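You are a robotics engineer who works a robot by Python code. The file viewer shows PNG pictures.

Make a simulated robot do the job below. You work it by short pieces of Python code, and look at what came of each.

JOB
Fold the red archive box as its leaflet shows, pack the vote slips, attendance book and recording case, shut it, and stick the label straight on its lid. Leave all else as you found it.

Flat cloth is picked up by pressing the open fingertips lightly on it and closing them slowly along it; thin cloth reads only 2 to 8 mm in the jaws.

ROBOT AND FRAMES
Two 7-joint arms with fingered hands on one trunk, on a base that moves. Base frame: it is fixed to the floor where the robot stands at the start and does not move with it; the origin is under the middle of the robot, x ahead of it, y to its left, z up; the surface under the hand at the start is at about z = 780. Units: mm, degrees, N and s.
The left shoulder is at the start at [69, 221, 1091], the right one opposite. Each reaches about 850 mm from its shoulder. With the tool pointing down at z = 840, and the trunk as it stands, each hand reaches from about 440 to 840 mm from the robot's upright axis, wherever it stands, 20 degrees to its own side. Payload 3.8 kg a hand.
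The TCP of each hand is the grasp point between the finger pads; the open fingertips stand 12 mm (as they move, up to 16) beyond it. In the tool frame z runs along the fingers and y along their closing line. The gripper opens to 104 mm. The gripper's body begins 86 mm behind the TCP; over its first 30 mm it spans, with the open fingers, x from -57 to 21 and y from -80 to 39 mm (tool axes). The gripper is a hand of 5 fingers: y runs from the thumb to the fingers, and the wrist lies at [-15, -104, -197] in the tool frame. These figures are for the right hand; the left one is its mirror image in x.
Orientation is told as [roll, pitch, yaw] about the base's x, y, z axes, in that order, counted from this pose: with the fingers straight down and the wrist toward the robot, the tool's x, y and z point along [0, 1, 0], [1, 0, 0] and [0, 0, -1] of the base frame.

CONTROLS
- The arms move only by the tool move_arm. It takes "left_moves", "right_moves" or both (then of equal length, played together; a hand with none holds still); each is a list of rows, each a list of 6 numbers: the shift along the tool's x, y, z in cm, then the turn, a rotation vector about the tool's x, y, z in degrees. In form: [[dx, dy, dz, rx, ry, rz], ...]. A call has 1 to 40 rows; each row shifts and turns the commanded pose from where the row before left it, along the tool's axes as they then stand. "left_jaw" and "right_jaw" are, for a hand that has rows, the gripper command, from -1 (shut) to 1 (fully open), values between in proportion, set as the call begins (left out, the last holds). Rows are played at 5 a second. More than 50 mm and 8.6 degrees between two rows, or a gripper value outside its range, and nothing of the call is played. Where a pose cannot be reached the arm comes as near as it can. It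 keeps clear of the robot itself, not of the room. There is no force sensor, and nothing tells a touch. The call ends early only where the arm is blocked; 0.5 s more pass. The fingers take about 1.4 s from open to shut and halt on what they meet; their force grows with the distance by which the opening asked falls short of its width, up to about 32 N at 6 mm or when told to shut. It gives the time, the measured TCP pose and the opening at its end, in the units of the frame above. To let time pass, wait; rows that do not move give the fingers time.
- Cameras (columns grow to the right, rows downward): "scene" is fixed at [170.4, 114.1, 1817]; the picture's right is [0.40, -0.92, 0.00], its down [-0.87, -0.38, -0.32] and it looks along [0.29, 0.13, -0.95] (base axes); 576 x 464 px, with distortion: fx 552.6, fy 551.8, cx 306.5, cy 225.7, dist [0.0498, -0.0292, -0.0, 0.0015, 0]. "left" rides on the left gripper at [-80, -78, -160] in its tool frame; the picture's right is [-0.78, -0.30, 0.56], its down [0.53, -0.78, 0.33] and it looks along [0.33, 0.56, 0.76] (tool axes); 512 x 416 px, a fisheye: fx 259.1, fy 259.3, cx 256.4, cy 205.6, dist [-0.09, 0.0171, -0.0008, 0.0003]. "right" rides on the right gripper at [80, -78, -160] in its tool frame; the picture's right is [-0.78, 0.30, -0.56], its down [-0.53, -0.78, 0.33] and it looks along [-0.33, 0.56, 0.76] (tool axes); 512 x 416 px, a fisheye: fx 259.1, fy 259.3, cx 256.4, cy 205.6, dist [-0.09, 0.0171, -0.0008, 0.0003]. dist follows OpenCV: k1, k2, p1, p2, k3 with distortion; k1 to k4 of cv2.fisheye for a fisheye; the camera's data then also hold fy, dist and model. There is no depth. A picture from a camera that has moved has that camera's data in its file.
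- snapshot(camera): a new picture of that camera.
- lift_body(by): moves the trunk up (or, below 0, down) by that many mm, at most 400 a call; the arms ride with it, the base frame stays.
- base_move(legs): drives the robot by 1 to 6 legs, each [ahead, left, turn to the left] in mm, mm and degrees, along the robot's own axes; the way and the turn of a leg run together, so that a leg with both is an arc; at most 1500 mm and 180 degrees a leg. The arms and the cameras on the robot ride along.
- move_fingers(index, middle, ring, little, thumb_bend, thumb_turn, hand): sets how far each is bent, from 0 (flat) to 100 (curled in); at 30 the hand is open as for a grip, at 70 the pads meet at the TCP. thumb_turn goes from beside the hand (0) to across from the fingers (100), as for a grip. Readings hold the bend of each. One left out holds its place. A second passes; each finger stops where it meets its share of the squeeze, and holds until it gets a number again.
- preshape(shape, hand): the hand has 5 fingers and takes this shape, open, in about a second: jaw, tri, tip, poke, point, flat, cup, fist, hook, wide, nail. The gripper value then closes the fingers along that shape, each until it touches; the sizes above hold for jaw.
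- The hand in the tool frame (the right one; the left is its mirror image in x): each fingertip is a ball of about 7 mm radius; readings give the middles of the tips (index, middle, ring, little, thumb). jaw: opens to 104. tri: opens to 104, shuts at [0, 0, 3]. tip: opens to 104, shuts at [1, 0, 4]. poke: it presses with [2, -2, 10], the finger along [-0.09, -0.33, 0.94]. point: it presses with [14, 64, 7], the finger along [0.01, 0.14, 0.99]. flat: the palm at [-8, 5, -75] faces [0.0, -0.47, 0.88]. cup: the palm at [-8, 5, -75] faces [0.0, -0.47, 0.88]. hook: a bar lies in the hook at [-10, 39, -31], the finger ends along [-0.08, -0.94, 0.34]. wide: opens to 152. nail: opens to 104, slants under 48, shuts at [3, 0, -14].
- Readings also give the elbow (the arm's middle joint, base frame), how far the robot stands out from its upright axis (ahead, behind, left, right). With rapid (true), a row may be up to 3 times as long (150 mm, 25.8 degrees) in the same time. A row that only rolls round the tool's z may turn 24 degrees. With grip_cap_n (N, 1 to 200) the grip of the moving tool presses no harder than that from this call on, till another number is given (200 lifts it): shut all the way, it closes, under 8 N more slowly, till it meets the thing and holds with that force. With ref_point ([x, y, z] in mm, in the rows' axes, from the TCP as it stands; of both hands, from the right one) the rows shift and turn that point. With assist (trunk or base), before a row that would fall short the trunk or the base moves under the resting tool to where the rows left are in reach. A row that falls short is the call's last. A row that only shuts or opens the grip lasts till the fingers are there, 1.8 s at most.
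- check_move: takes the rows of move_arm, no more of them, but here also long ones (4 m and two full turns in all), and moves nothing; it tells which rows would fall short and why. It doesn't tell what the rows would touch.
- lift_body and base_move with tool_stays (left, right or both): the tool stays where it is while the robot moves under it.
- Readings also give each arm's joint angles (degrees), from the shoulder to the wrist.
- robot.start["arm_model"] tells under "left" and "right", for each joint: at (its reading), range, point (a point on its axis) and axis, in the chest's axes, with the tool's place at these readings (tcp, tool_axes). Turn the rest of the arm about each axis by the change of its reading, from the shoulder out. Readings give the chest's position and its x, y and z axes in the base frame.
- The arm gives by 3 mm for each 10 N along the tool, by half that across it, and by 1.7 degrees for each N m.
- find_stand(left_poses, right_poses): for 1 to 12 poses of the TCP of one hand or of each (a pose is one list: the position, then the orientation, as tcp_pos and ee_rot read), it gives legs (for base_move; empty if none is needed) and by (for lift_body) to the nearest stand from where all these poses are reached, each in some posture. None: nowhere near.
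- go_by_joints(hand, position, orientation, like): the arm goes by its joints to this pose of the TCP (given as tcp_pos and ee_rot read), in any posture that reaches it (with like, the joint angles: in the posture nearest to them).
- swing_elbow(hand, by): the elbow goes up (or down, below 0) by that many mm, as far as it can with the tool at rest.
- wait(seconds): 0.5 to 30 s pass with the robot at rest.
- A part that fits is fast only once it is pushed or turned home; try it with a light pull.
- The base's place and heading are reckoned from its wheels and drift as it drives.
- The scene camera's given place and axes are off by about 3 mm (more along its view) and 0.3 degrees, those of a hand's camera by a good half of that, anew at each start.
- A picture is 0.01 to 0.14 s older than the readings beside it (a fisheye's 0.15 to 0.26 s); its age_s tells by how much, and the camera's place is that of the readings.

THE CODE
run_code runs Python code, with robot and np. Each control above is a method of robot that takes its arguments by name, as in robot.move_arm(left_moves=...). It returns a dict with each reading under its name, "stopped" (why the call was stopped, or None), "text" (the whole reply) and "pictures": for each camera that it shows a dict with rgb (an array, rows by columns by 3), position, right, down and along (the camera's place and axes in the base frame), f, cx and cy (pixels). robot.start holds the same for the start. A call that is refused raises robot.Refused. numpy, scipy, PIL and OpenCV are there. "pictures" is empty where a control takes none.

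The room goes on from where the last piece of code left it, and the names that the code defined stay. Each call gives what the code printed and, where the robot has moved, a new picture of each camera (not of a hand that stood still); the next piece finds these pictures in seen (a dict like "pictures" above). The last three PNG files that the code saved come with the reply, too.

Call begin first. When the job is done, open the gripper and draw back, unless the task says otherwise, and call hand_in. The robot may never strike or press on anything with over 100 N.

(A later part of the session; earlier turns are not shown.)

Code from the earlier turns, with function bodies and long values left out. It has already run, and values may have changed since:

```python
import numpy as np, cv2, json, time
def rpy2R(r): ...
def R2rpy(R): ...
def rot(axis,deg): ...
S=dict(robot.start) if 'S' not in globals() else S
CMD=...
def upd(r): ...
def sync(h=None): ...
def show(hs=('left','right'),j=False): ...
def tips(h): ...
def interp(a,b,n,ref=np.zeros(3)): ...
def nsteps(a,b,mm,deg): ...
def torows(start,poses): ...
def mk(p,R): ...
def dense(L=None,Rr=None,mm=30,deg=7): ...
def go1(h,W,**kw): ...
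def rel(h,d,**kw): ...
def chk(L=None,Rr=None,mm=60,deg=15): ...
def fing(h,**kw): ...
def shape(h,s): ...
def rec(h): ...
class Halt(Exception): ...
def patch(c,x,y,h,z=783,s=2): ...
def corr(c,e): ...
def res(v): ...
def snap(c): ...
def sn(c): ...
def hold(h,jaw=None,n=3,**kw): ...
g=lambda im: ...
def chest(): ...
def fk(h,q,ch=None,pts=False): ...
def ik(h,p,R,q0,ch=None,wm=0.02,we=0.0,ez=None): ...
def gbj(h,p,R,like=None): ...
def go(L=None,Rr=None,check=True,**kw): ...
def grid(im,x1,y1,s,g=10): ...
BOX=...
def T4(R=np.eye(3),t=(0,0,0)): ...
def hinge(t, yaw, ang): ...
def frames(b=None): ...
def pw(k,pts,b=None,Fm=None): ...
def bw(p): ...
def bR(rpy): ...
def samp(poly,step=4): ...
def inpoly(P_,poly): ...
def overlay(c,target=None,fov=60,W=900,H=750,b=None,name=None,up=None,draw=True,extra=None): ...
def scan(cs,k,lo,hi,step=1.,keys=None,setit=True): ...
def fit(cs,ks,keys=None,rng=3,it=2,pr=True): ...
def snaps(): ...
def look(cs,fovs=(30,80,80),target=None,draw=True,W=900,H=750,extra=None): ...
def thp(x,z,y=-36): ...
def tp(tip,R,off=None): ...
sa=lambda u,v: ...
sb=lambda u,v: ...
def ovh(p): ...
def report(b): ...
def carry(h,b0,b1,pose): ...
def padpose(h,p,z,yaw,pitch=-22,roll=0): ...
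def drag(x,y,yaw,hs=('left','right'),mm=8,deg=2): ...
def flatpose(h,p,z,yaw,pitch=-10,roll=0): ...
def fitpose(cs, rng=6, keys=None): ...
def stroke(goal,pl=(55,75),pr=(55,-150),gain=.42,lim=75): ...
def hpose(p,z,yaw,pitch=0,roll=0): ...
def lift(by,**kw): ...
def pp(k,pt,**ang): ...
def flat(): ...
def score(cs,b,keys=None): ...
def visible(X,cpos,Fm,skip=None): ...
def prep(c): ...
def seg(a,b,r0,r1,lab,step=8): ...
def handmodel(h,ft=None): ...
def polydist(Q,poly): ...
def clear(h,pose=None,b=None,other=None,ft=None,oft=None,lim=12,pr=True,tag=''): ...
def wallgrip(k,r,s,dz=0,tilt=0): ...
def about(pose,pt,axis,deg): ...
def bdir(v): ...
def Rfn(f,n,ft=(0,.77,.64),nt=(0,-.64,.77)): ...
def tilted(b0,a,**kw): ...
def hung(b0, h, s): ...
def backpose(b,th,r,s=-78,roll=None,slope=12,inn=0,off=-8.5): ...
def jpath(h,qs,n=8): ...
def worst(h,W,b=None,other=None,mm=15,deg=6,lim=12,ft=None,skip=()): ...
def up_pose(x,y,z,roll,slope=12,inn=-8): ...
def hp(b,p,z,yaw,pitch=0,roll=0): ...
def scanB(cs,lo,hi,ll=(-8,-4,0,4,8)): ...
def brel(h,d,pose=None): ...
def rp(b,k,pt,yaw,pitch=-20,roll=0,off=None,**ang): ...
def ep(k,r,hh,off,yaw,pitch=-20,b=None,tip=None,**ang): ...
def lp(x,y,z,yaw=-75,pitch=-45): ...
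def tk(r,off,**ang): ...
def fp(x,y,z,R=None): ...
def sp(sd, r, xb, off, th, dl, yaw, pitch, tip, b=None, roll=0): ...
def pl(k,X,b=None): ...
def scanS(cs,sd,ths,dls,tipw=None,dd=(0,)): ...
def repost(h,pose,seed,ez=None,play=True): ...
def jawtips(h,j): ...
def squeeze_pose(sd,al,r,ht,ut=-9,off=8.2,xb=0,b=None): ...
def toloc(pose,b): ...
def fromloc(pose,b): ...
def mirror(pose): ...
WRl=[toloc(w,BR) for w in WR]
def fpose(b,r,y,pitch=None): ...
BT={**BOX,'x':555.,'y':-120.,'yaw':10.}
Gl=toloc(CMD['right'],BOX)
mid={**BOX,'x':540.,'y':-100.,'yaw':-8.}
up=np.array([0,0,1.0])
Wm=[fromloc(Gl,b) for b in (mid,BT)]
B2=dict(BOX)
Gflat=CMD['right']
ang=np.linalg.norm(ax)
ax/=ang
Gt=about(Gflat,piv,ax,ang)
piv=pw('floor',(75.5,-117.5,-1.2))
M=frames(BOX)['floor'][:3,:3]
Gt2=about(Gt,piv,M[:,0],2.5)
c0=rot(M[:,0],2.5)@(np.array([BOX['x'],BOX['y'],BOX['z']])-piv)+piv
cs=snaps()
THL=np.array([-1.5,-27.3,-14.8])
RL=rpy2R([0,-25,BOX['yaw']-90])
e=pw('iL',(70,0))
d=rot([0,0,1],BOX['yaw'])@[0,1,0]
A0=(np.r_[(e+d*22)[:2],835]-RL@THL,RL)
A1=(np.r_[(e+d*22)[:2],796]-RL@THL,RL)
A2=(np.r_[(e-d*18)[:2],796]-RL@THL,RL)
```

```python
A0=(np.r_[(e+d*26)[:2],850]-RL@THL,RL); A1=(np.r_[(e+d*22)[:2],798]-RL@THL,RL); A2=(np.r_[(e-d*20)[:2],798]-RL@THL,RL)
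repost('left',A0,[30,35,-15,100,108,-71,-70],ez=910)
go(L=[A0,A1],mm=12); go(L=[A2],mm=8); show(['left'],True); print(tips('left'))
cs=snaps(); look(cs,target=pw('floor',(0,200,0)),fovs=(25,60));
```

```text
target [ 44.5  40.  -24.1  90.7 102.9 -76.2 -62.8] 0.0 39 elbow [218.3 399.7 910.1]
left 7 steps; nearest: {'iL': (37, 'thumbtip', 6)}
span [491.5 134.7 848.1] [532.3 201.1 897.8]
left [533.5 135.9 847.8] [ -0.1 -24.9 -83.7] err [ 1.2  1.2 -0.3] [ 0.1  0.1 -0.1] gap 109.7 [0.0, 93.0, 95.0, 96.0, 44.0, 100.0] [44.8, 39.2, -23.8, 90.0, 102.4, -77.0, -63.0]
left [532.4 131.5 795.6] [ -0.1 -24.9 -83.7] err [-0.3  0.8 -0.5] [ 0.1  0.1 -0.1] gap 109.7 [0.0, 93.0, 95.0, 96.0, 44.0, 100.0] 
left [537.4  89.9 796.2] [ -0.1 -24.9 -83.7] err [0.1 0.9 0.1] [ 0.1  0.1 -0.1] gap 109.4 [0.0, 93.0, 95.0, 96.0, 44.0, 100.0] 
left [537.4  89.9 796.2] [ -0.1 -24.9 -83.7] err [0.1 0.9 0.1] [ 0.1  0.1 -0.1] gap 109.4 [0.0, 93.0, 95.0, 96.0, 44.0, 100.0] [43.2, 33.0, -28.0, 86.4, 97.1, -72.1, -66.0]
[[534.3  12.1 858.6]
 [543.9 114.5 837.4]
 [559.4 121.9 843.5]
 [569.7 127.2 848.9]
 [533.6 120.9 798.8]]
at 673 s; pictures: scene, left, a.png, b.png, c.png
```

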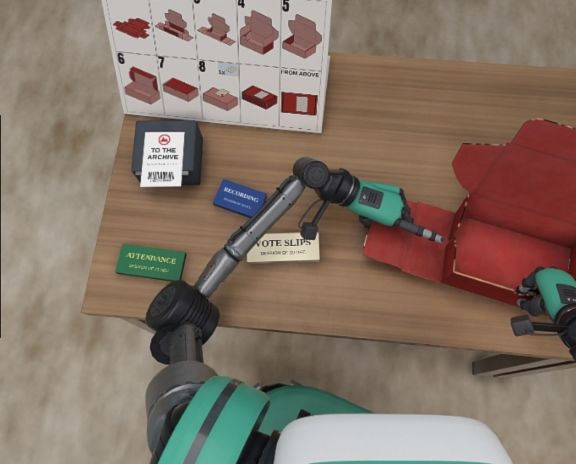

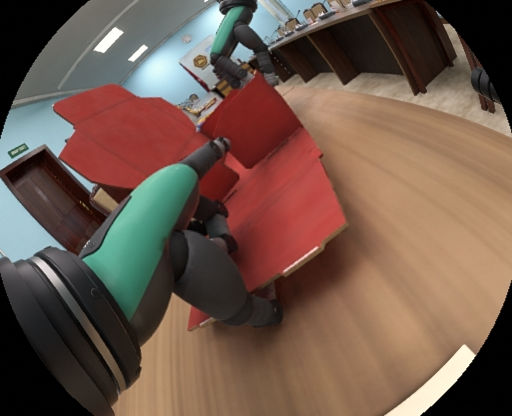

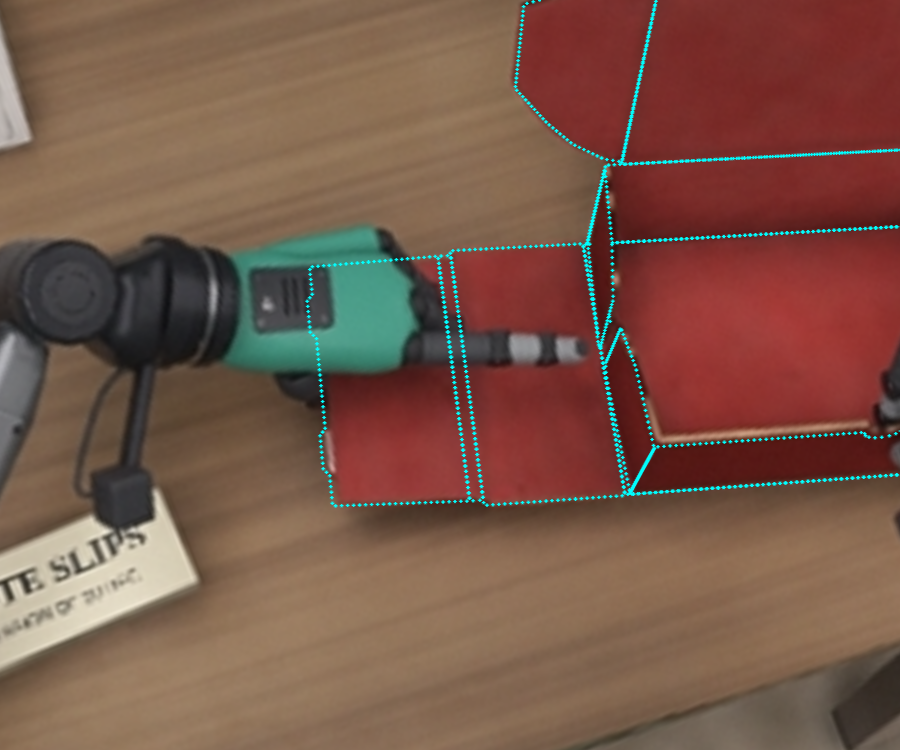

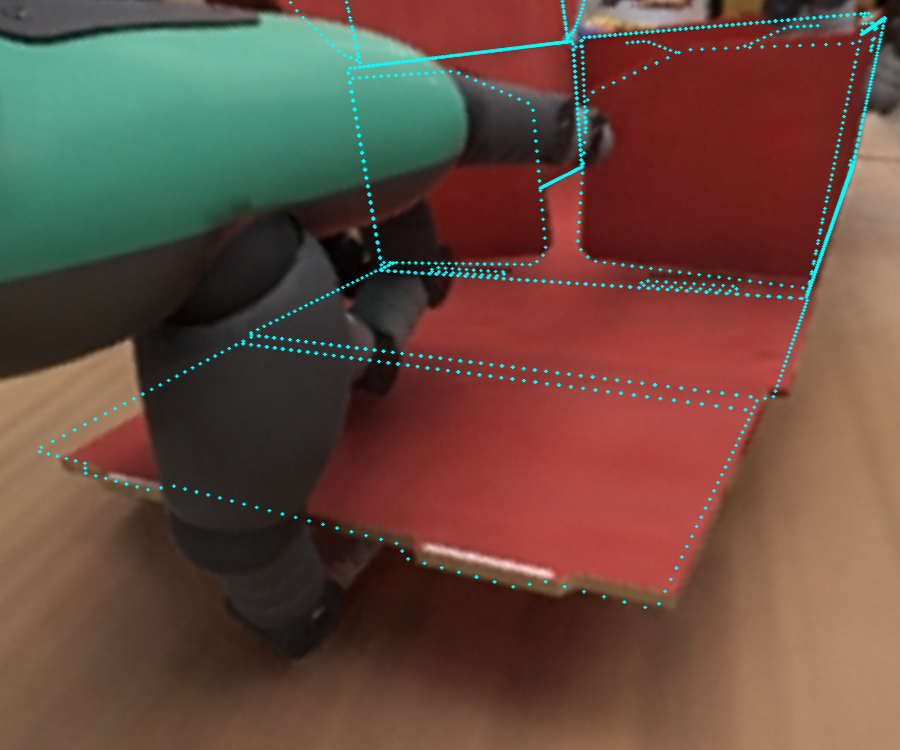

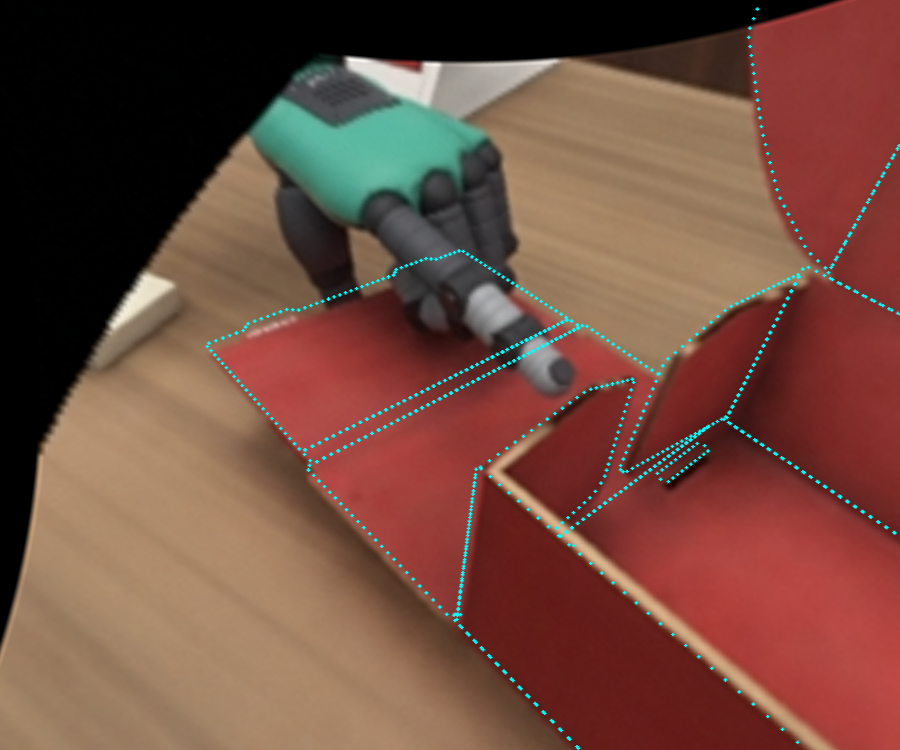

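```python
go(Rr=[Gt,(Gflat[0]+[0,0,-1],Gflat[1])],mm=5,deg=1.5)
hold('right',-0.8); hold('right',-0.3,grip_cap_n=200); show(['right'])
go(Rr=[(CMD['right'][0]+[0,0,75],CMD['right'][1])],mm=15)
BOX.update(B2); BOX.update(SL=5,yaw=5)
cs=snaps(); fit(cs,['x','y','yaw','roll','z','SL','rL','iL'],rng=6,it=3); look(cs,target=pw('floor',(0,100,0)),fovs=(30,80));
print(pl('iL',tips('left')[4]))
```

```text
right [ 483.  -150.7  827.1] [ 0.1 -4.8 14. ] err [0.9 0.1 0.5] [ 0.2 -0.2 -0.3] gap 0.0 [69.0, 71.0, 71.0, 72.0, 70.0, 100.0] 
right [ 483.  -150.3  826.9] [ 0.  -4.6 14.3] err [0.9 0.5 0.3] [ 0.  -0.1 -0. ] gap 34.5 [56.0, 56.0, 56.0, 56.0, 57.0, 100.0] 
right [ 483.9 -151.3  901.4] [ 0.2 -4.8 14.1] err [ 1.8 -0.5 -0.2] [ 0.3 -0.2 -0.2] gap 34.5 [56.0, 56.0, 56.0, 56.0, 57.0, 100.0] 
{'x': 557.6, 'y': -127.7, 'yaw': 6.4, 'roll': 0.3, 'z': 784.8, 'SL': 7.1, 'rL': 3.4, 'iL': 1.1} 1220
[51.8 -3.7 -9.7]
at 679 s; pictures: scene, right, a.png, b.png, c.png
```

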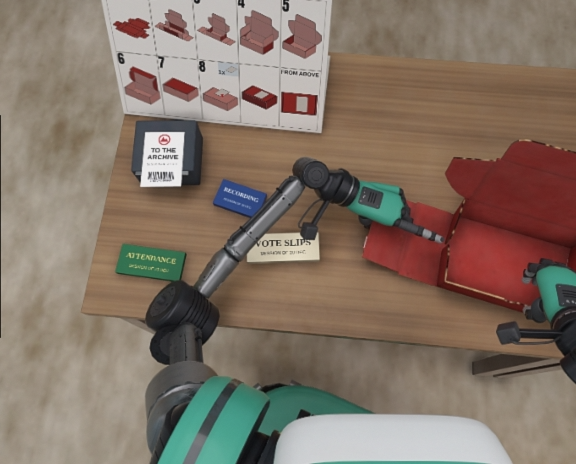

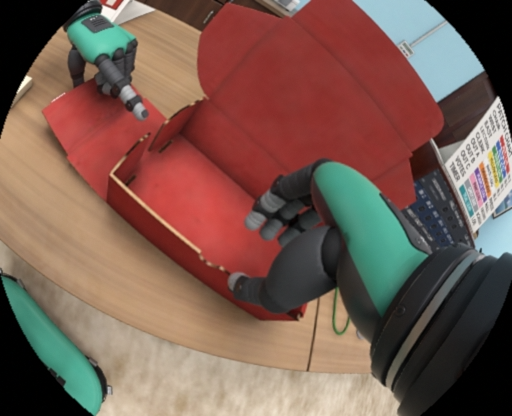

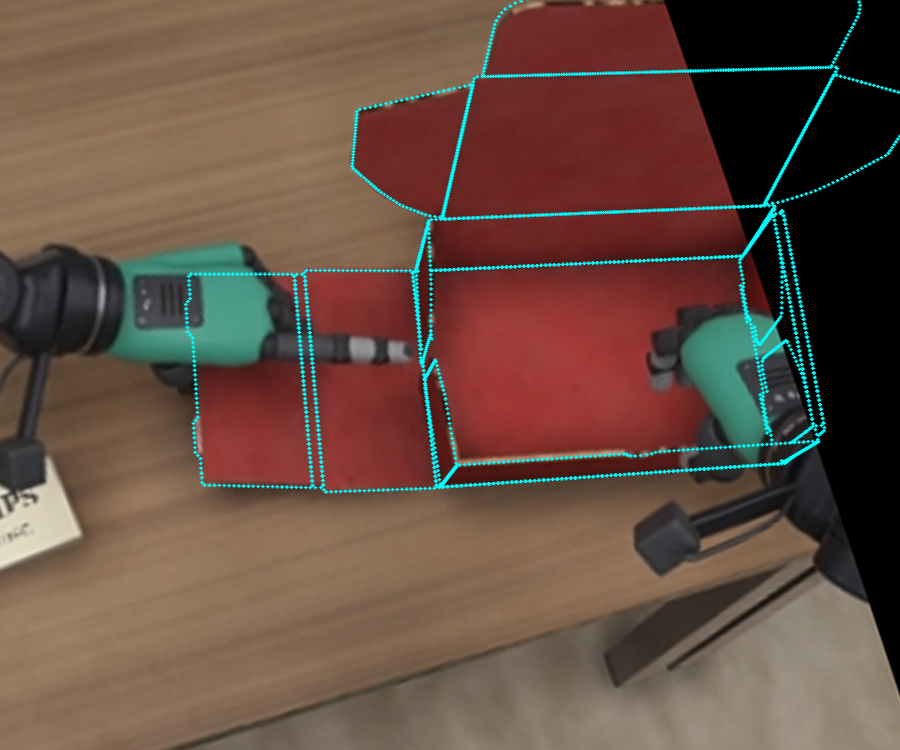

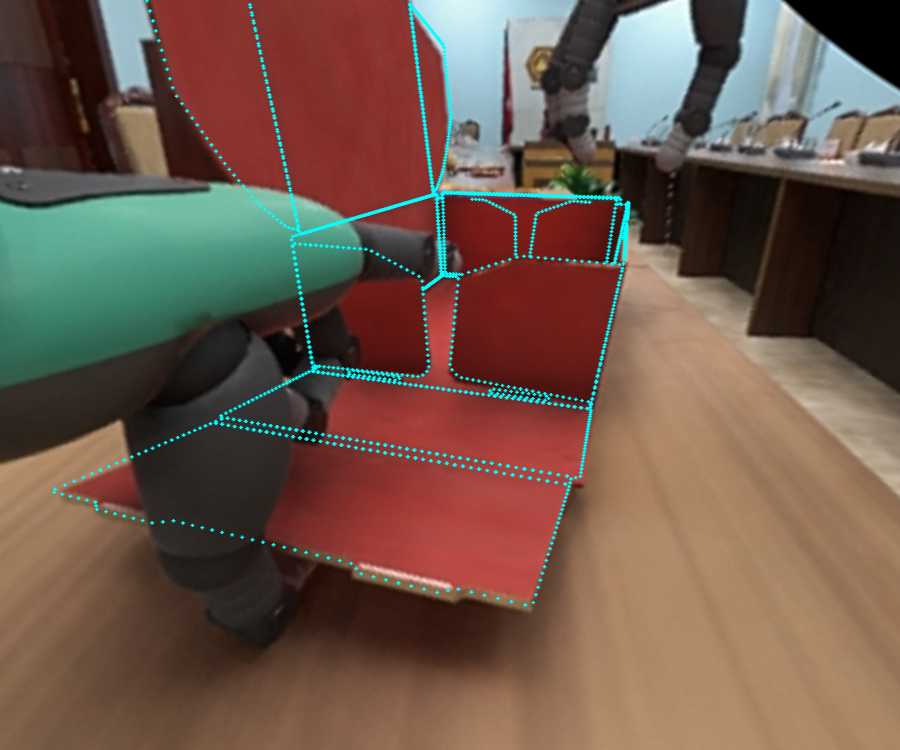

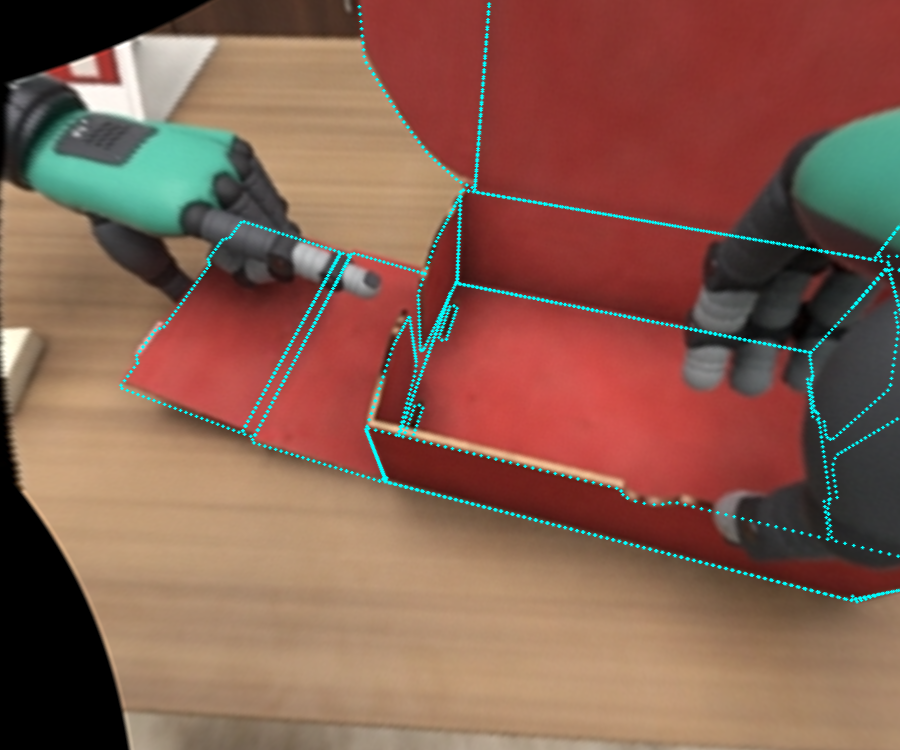

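```python
BOX.update(z=780.7,roll=0,pitch=0,SL=9.5)
B3=dict(BOX)
H0=hp(B3,(-12,-36),905,80); H1=hp(B3,(-12,-36),805,80); H2=hp(B3,(-12,-36),787,80)
ft=jawtips('right',0.04)
worst('right',[H0,H1],ft=ft,lim=15)
go(Rr=[H0],rj=0.04); go(Rr=[H1],mm=20); go(Rr=[H2],mm=4); show(j=True)
cs=snaps(); fit(cs,['x','y','yaw','SL','rL','iL','eFL','eBL'],rng=4,it=2); look(cs,target=pw('floor',(0,100,0)),fovs=(30,80));
print(pl('iL',tips('left')[4]))
```

```text
right 20 steps; nearest: {'floor': (12, 'middletip', 19), 'table': (14, 'middletip', 19)}
right [ 550.2 -165.6  906.2] [ 0.  -0.1 86.7] err [ 0.6 -0.7  1.2] [ 0.1 -0.   0.3] gap 53.3 [50.0, 49.0, 49.0, 49.0, 49.0, 100.0] 
right [ 551.2 -163.9  803.7] [-0.1 -0.1 86.4] err [ 1.6  1.  -1.3] [ 0.1 -0.1  0. ] gap 53.3 [50.0, 49.0, 49.0, 49.0, 49.0, 100.0] 
right [ 551.2 -164.   795.9] [-0.5 -0.1 86.2] err [1.6 0.9 8.9] [ 0.1 -0.5 -0.2] gap 54.0 [50.0, 50.0, 49.0, 49.0, 49.0, 100.0] [90.1, 50.0, -89.7, 83.5, 116.5, -60.1, -64.0]
Traceback (most recent call last):
  File "code98", line 6, in <module>
    go(Rr=[H0],rj=0.04); go(Rr=[H1],mm=20); go(Rr=[H2],mm=4); show(j=True)
                                            ~~^^^^^^^^^^^^^^
Halt: move fell short
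at 685 s; pictures: scene, right
```

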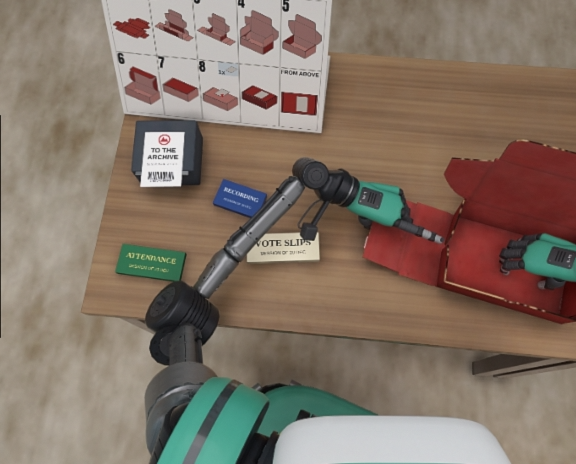

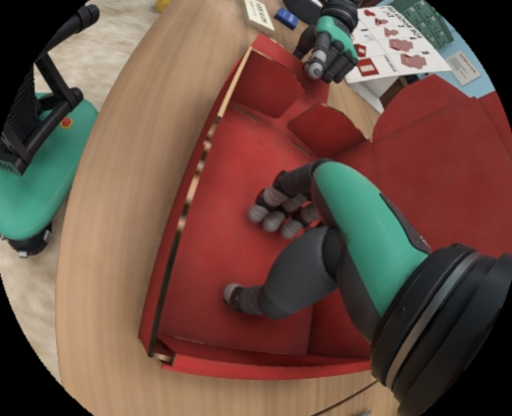

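```python
CMD['right']=H2
H2=hp(B3,(-12,-36),789,80); go(Rr=[H2],tol=12)
cs=snaps(); fit(cs,['x','y','yaw','SL','rL','iL','eFL','eBL'],rng=4,it=2); look(cs,target=pw('floor',(0,100,0)),fovs=(30,80));
print(pl('iL',tips('left')[4]))
B3=dict(BOX)
WL=[]
for th,dl,pit in [(15,4,-25),(25,6,-27),(35,7,-30),(45,8,-35),(55,8,-40),(66,8,-45)]:
    P_=sp('L',52,0,-8.5,th,dl,-90,pit,THL); WL.append(P_); print(th,P_[0],R2rpy(P_[1])); clear('left',P_,{**BOX,'SL':th,'rL':dl,'iL':dl},lim=12)
chk(L=WL);
```

```text
right [ 551.2 -164.1  796. ] [-0.3  0.  86.3] err [1.6 0.8 7. ] [-0.  -0.3 -0.1] gap 53.9 [50.0, 49.0, 49.0, 49.0, 49.0, 100.0] 
{'x': 557.8, 'y': -128.8, 'yaw': 6.5, 'SL': 9.0, 'rL': 4.3, 'iL': -1.0, 'eFL': 84.0, 'eBL': 84.5} 1337
[53.5 -4.2 -8.7]
15 [584.  201.8 812.7] [   0.   -25.  -106.1]
 l 
25 [581.4 192.5 839.3] [   0.   -27.  -106.1]
 l 
35 [577.7 179.7 862.3] [   0.   -30.  -106.1]
 l 
45 [573.  163.4 883.5] [   0.   -35.  -106.1]
 l 
55 [567.9 145.9 900.2] [   0.   -40.  -106.1]
 l 
66 [561.7 124.6 914.2] [   0.   -45.  -106.1]
 l 
8 every row is in reach
left fingertips at the last pose, as now bent (base frame): [[535.0, 78.0, 999.0], [579.0, 156.0, 944.0], [596.0, 159.0, 948.0], [609.0, 161.0, 952.0], [568.0, 153.0, 905.0]]
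at 686 s; pictures: scene, a.png, b.png, c.png
```

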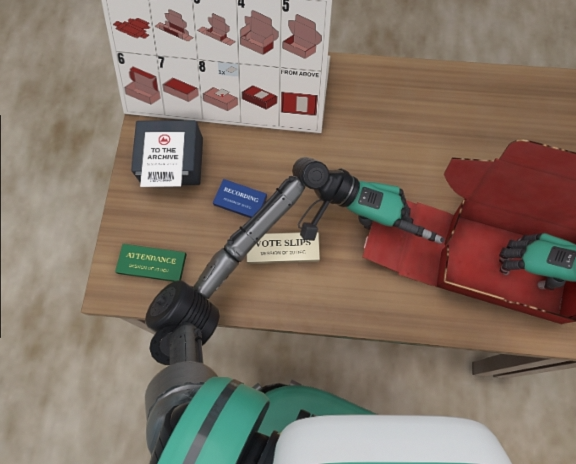

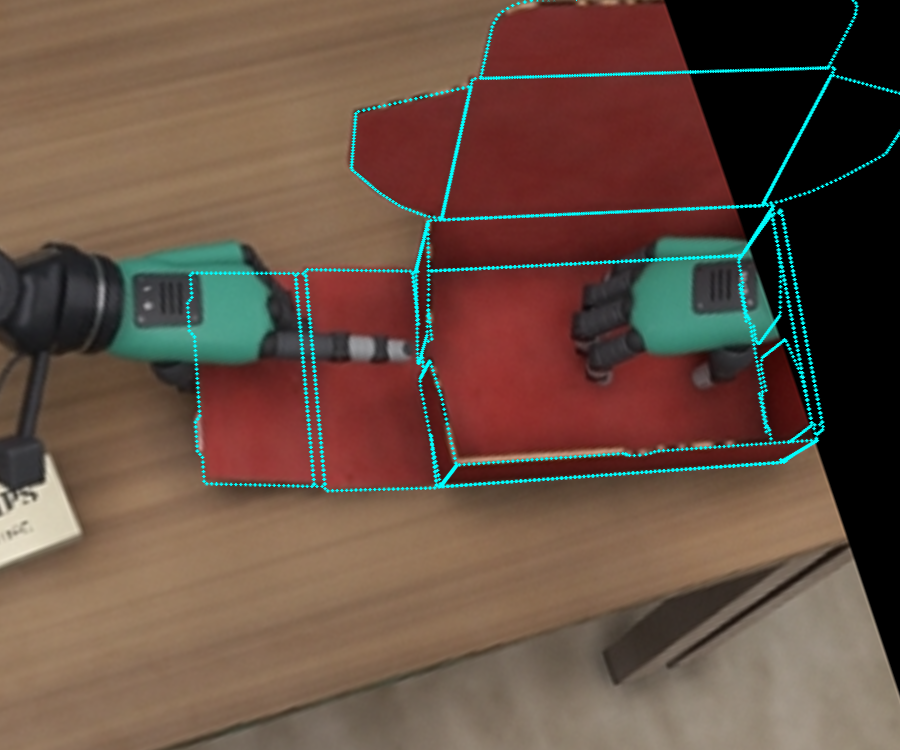

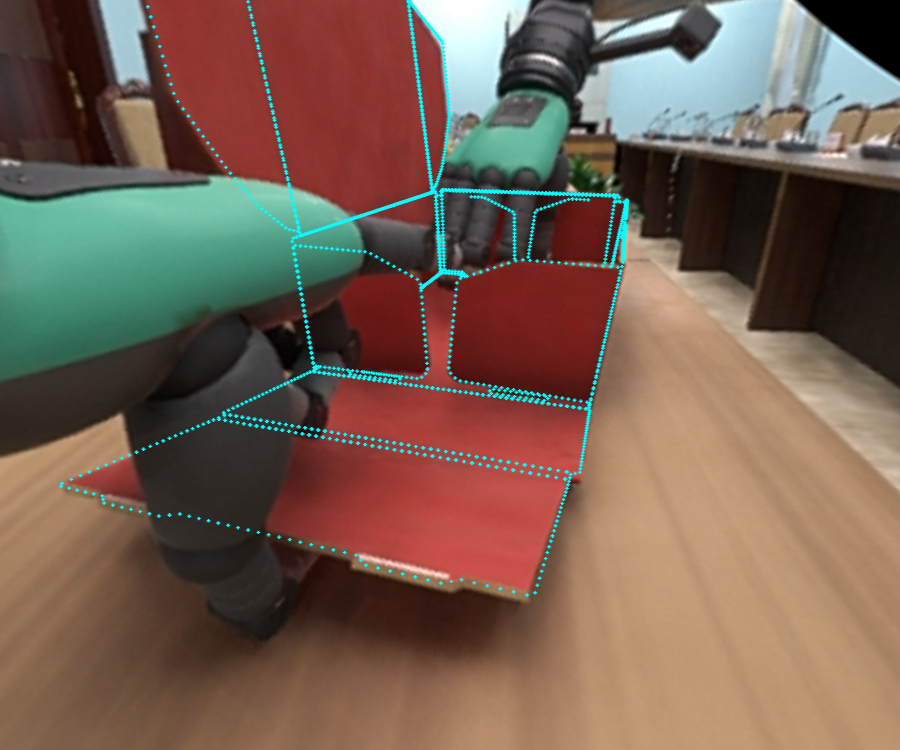

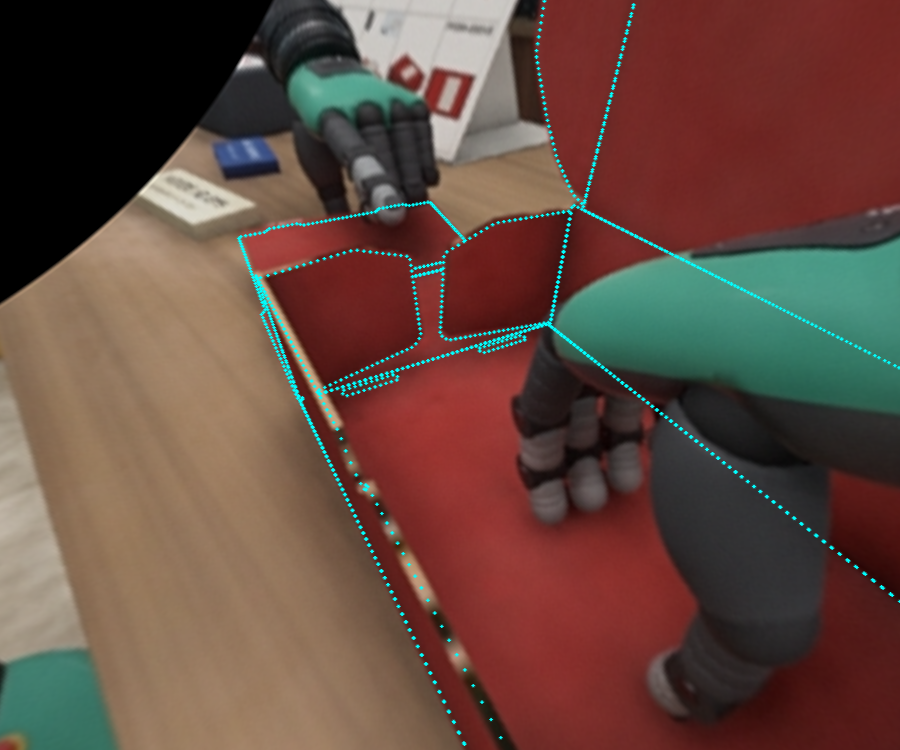

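```python
B1=dict(B3)
WL=[]
for th,dl,pit in [(15,4,-25),(25,6,-25),(35,7,-25),(45,8,-25),(55,8,-25),(66,8,-25)]:
    P_=sp('L',52,0,-8.5,th,dl,-90,pit,THL,b=B3); WL.append(P_); print(th,P_[0],R2rpy(P_[1])); clear('left',P_,{**BOX,'SL':th,'rL':dl,'iL':dl},lim=12)
print()
for th,dl,pit in [(15,4,-25),(25,6,-30),(35,7,-38),(45,8,-45),(55,8,-52),(66,8,-60)]:
    P_=sp('L',52,0,-8.5,th,dl,-90,pit,THL,b=B3); print(th,P_[0],R2rpy(P_[1])); clear('left',P_,{**BOX,'SL':th,'rL':dl,'iL':dl},lim=12)
print(CMD['left'][0])
```

```text
15 [535.   85.8 812.7] [  0.  -25.  -83.5]
 l iL:thumbtip 1,thumb 10
25 [536.1  76.2 838.2] [  0.  -25.  -83.5]
 l iL:thumbtip 1
35 [537.6  63.  859.6] [  0.  -25.  -83.5]
 l iL:thumbtip 1,ring 11
45 [539.5  45.9 878.1] [  0.  -25.  -83.5]
 l iL:thumbtip 1,ring 7,little 11
55 [541.6  27.4 892.1] [  0.  -25.  -83.5]
 l iL:thumbtip 1,ring 4,middletip 9
66 [544.2   4.7 903.5] [  0.  -25.  -83.5]
 l iL:thumbtip 1,ring 2,middle 7

15 [535.   85.8 812.7] [  0.  -25.  -83.5]
 l iL:thumbtip 1,thumb 10
25 [536.1  76.2 840.9] [  0.  -30.  -83.5]
 l iL:thumbtip 1
35 [537.5  63.3 866.6] [  0.  -38.  -83.5]
 l iL:thumbtip 1,ring 7,little 11
45 [539.4  47.1 888.8] [  0.  -45.  -83.5]
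 l iL:thumbtip 1,ring 3,middle 7
55 [541.3  29.9 906.4] [  0.  -52.  -83.5]
 l iL:thumbtip 1,ring 4,middle 5
66 [543.7   9.2 921.6] [ -0.  -60.  -83.5]
 l iL:thumbtip 1,middle 7,ring 10
[537.3  89.  796.1]
at 686 s; pictures: none, as the robot has not moved
```

```python
WL=[sp('L',r,0,-8.5,th,dl,-90,pit,THL,b=B3) for r,th,dl,pit in [(53,15,4,-25),(54,25,6,-25),(55,35,7,-25),(55,45,8,-25),(56,55,8,-25),(56,66,8,-25)]]
go(L=WL,mm=8,deg=3); show(j=True)
BOX.update(SL=66,rL=8,iL=8)
cs=snaps(); scanS(cs,'L',np.arange(56,76,1.),np.arange(2,16,1.)); print({k:round(BOX[k],1) for k in ('SL','rL','iL')})
look(cs,target=pw('floor',(0,130,60)),fovs=(30,80)); print(pl('iL',tips('left')))
```

```text
left [541.5   4.3 907.3] [  0.  -25.  -83.4] err [-2.6 -0.9 -0.1] [-0.  -0.   0.1] gap 110.0 [0.0, 93.0, 95.0, 96.0, 43.0, 99.0] 
left [541.5   4.3 907.3] [  0.  -25.  -83.4] err [-2.6 -0.9 -0.1] [-0.  -0.   0.1] gap 110.0 [0.0, 93.0, 95.0, 96.0, 43.0, 99.0] [55.9, 26.0, -32.6, 92.4, 90.3, -72.2, -45.5]
right [ 551.2 -164.2  796.2] [-0.2 -0.4 86.2] err [1.6 0.7 7.2] [ 0.4 -0.2 -0.2] gap 52.4 [50.0, 49.0, 49.0, 49.0, 50.0, 100.0] [89.9, 50.1, -89.4, 83.4, 116.9, -60.2, -64.4]
[(238, 66, 8, 0), (236, 68, 6, 0), (236, 65, 9, 0), (236, 67, 7, 0)]
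{'SL': 66.0, 'rL': 8.0, 'iL': 8.0}
[[100.9  12.7 107.4]
 [ 93.7  -7.8   4.6]
 [100.5 -24.   -0.2]
 [106.5 -34.8  -3.5]
 [ 55.3   1.7  -8.9]]
at 691 s; pictures: scene, left, a.png, b.png, c.png
```

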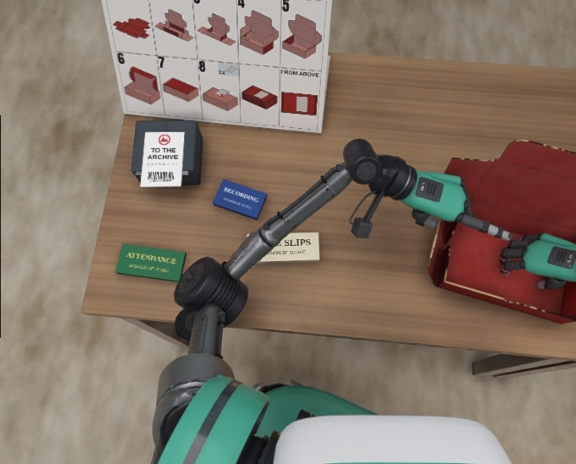

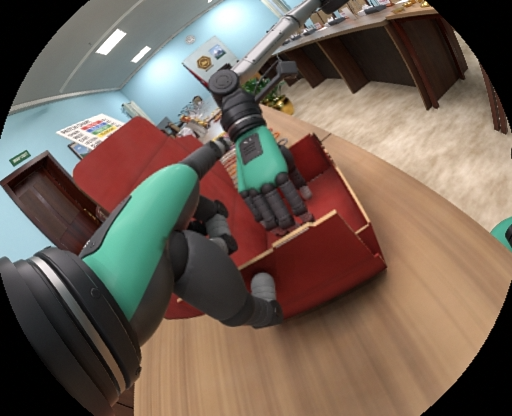

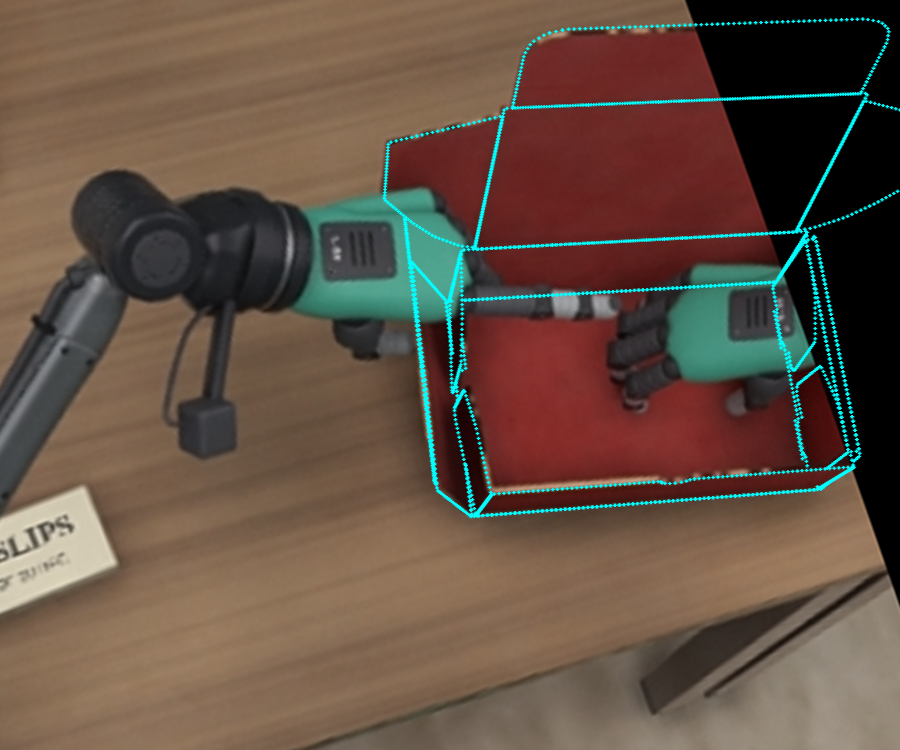

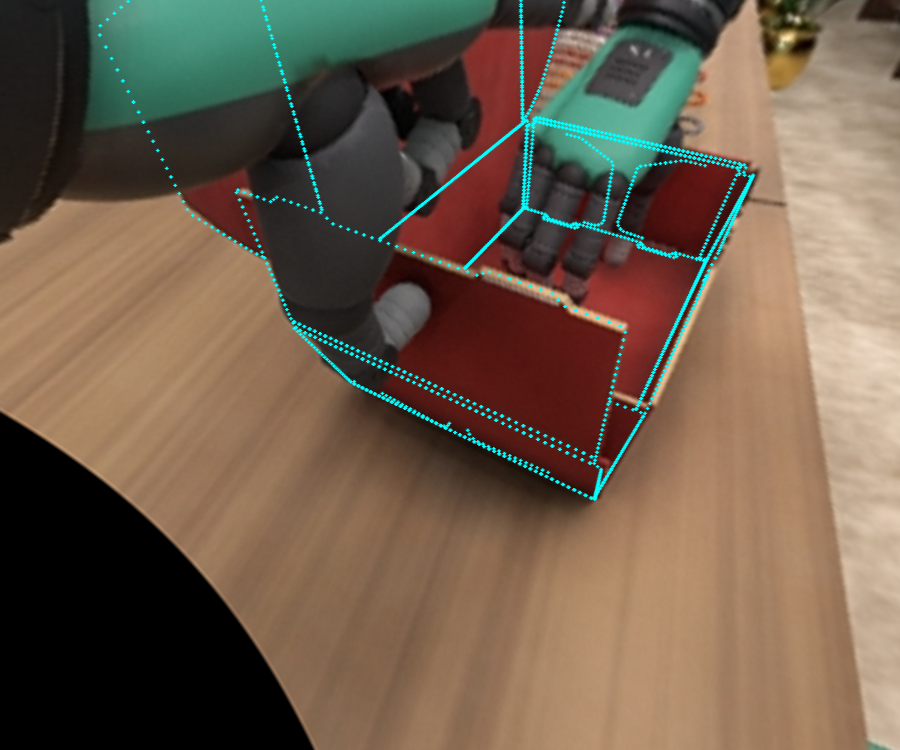

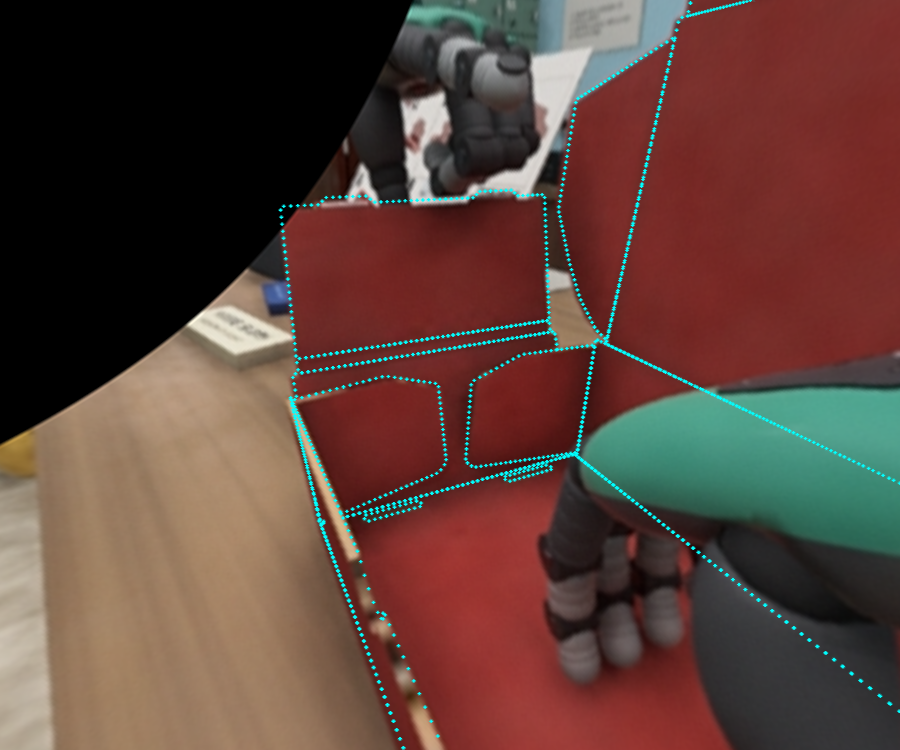

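```python
Wb=[sp('L',r,0,off,th,dl,-90,-25,THL,b=B3) for r,th,dl,off in [(58,56,7,-8.5),(60,46,5,-8.5),(62,38,4,-8.5),(70,35,3.5,-9),(105,35,3.5,-9)]]
for P_ in Wb[2:]: clear('left',P_,{**BOX,'SL':35,'rL':3.5,'iL':3.5})
go(L=Wb,mm=8,deg=3); show(j=True)
BOX.update(SL=35,rL=3.5,iL=3.5)
cs=snaps(); scanS(cs,'L',np.arange(24,46,1.),np.arange(0,9,1.)); print({k:round(BOX[k],1) for k in ('SL','rL','iL')})
look(cs,target=pw('floor',(0,170,40)),fovs=(30,80))
WLm=[fromloc(mirror(w),B3) for w in WRl]
for w in WLm: print(w[0].round(1),R2rpy(w[1]))
ft=jawtips('left',0.25)
print(pl('iL',WLm[0][0]+ft@WLm[0][1].T))
```

```text
l iL:thumbtip -7
 l iL:thumbtip 2
 l 
left [530.4 105.4 887.8] [  0.2 -25.  -83.3] err [-2.3 -1.1 -1.4] [ 0.  -0.2  0.3] gap 109.8 [0.0, 93.0, 95.0, 96.0, 43.0, 99.0] 
left [530.4 105.4 887.8] [  0.2 -25.  -83.3] err [-2.3 -1.1 -1.4] [ 0.  -0.2  0.3] gap 109.8 [0.0, 93.0, 95.0, 96.0, 43.0, 99.0] [47.8, 36.6, -23.4, 94.2, 99.1, -77.4, -54.9]
right [ 551.1 -163.5  796.1] [-0.4 -0.2 86.2] err [1.5 1.4 7.1] [ 0.2 -0.4 -0.2] gap 54.5 [49.0, 49.0, 49.0, 49.0, 49.0, 100.0] [90.1, 50.0, -89.6, 83.5, 116.6, -60.2, -64.0]
[(329, 36, 2, 0), (328, 35, 3, 0), (328, 36, 3, 0), (327, 35, 4, 0)]
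{'SL': 36.0, 'rL': 2.0, 'iL': 2.0}
[517.8 133.1 826.1] [  0.  -42.  -83.5]
[520.6 108.4 855. ] [  0.  -43.  -83.5]
[523.8  80.7 873.5] [  0.  -44.  -83.5]
[528.3  41.5 886.1] [  0.  -45.  -83.5]
[532.3   5.9 887. ] [  0.  -45.  -83.5]
[534.8 -15.4 880.3] [  0.  -42.  -83.5]
[536.2 -28.  865.3] [  0.  -35.  -83.5]
[536.8 -32.8 849.2] [  0.  -27.  -83.5]
[[ 52.4  16.2 -15.8]
 [ 51.8  -0.8 -15.9]
 [ 55.6 -17.4 -14.4]
 [ 72.  -32.4 -13.2]
 [ 64.5  10.3 -94.9]]
at 695 s; pictures: scene, left, a.png, b.png, c.png
```

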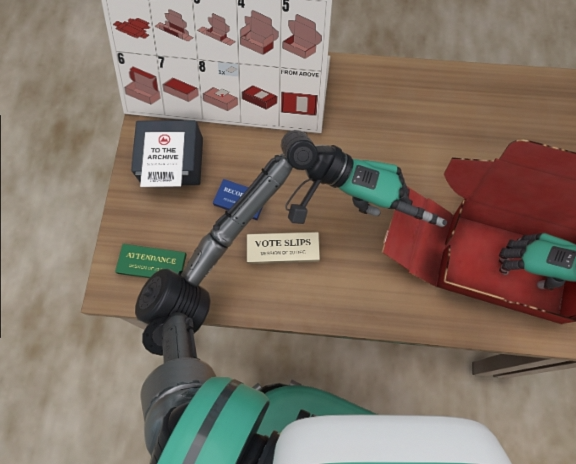

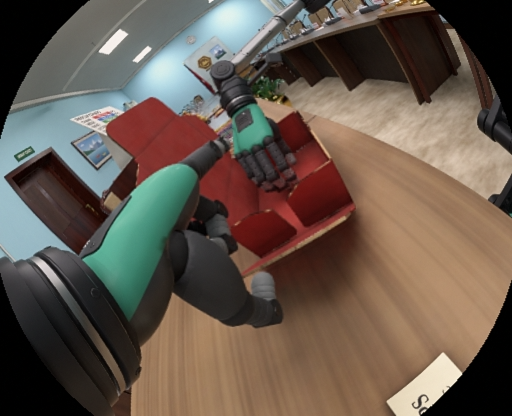

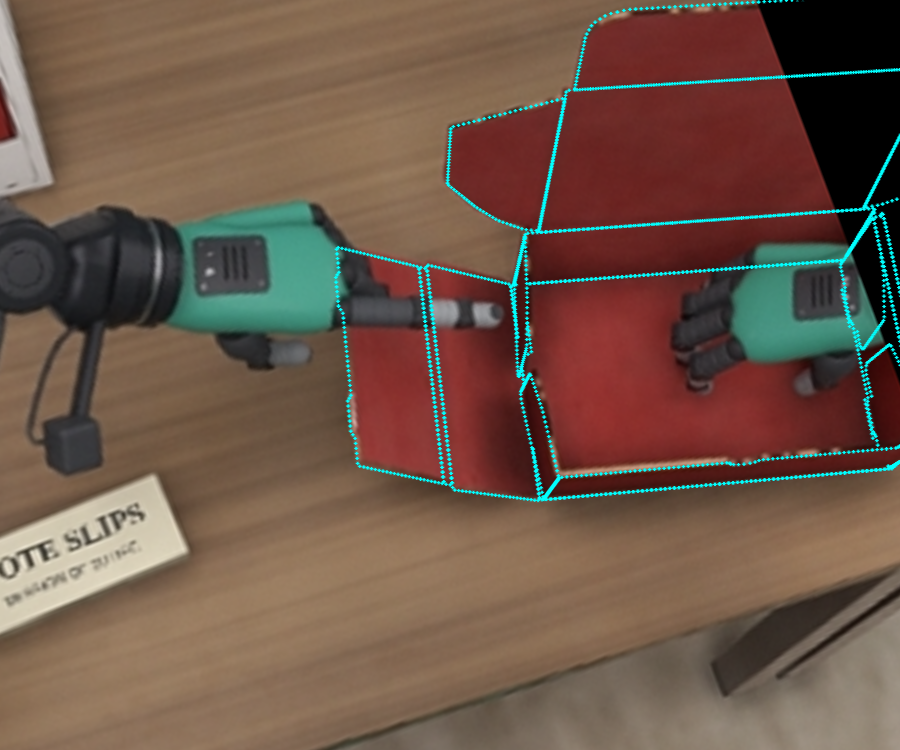

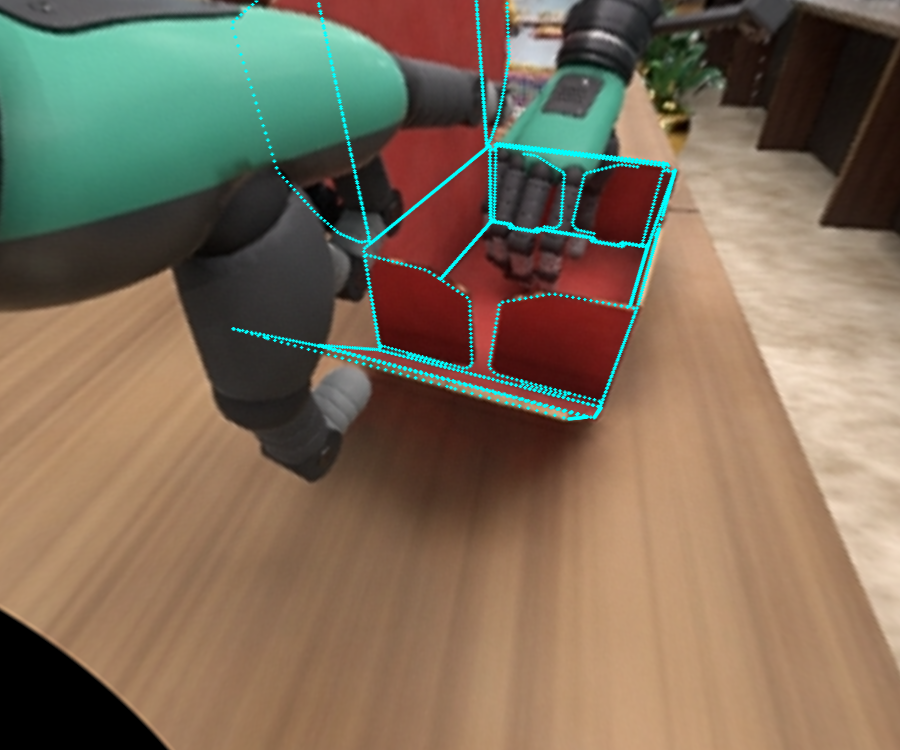

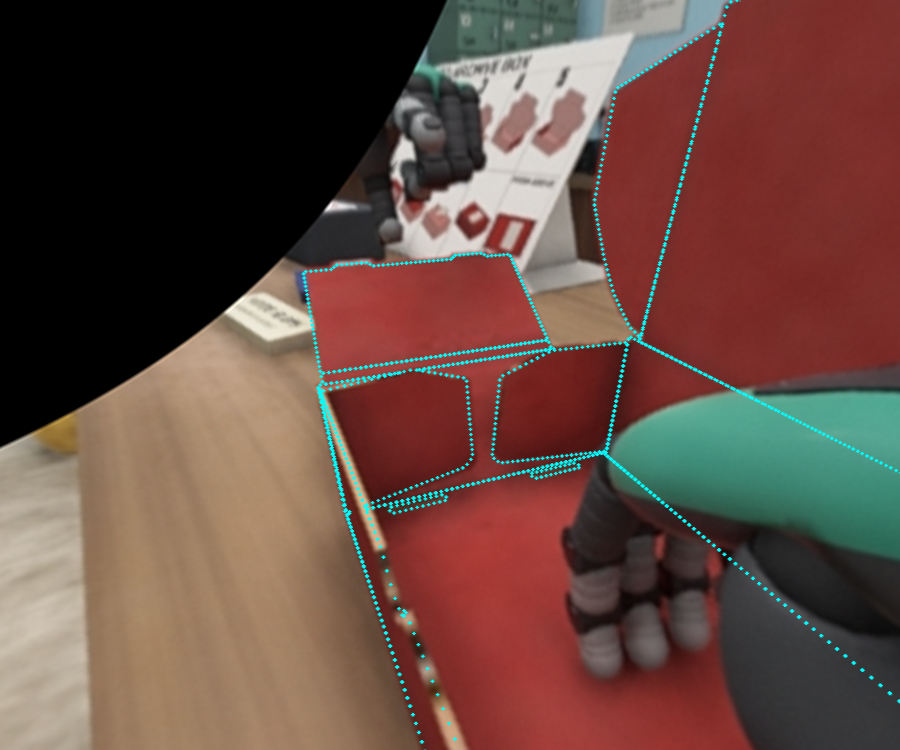

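```python
ft=jawtips('left',0.25); d=rot([0,0,1],B3['yaw'])@[0,1,0]
Pa=(WLm[0][0]+d*62+[0,0,50],WLm[0][1]); Pb=(WLm[0][0]+d*45+[0,0,4],WLm[0][1])
worst('left',[Pa],lim=30); clear('left',Pa,ft=jawtips('left',1),lim=30)
go(L=[Pa],mm=20); shape('left','jaw'); hold('left',0.25); print(np.array(S['left_fingertips']))
worst('left',[Pb,WLm[0]],lim=30); chk(L=[Pb]+WLm); show(j=True)
```

```text
left 7 steps; nearest: {}
 l 
left [509.3 193.5 875.2] [  0.6 -42.  -83.7] err [-1.5 -1.2 -0.9] [ 0.  -0.4  0.2] gap 109.6 [0.0, 93.0, 95.0, 96.0, 43.0, 99.0] 
[[ -6.2  39.4   4.5]
 [ 11.5  40.    3.6]
 [ 28.   40.3  -0.2]
 [ 42.7  42.6 -12.2]
 [ -0.3 -39.9   2.4]]
left 8 steps; nearest: {'table': (11, 'thumbtip', 7), 'slips': (19, 'thumb', 3), 'iL': (-8, 'middle', 7)}
9 every row is in reach
left fingertips at the last pose, as now bent (base frame): [[534.0, -71.0, 863.0], [551.0, -70.0, 863.0], [568.0, -66.0, 867.0], [582.0, -61.0, 878.0], [532.0, 0.0, 828.0]]
left [510.2 194.5 874.9] [  0.2 -42.2 -83.6] err [-0.6 -0.2 -1.2] [-0.2 -0.2  0. ] gap 65.7 [45.0, 45.0, 45.0, 44.0, 45.0, 99.0] [33.0, 40.3, -7.4, 87.5, 118.4, -82.6, -73.9]
right [ 550.3 -163.5  794.2] [-0.4 -0.2 86.3] err [0.7 1.4 5.2] [ 0.2 -0.4 -0.1] gap 54.2 [49.0, 50.0, 49.0, 49.0, 49.0, 100.0] [90.1, 50.1, -89.5, 83.6, 116.6, -60.1, -64.0]
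at 699 s; pictures: scene, left
```

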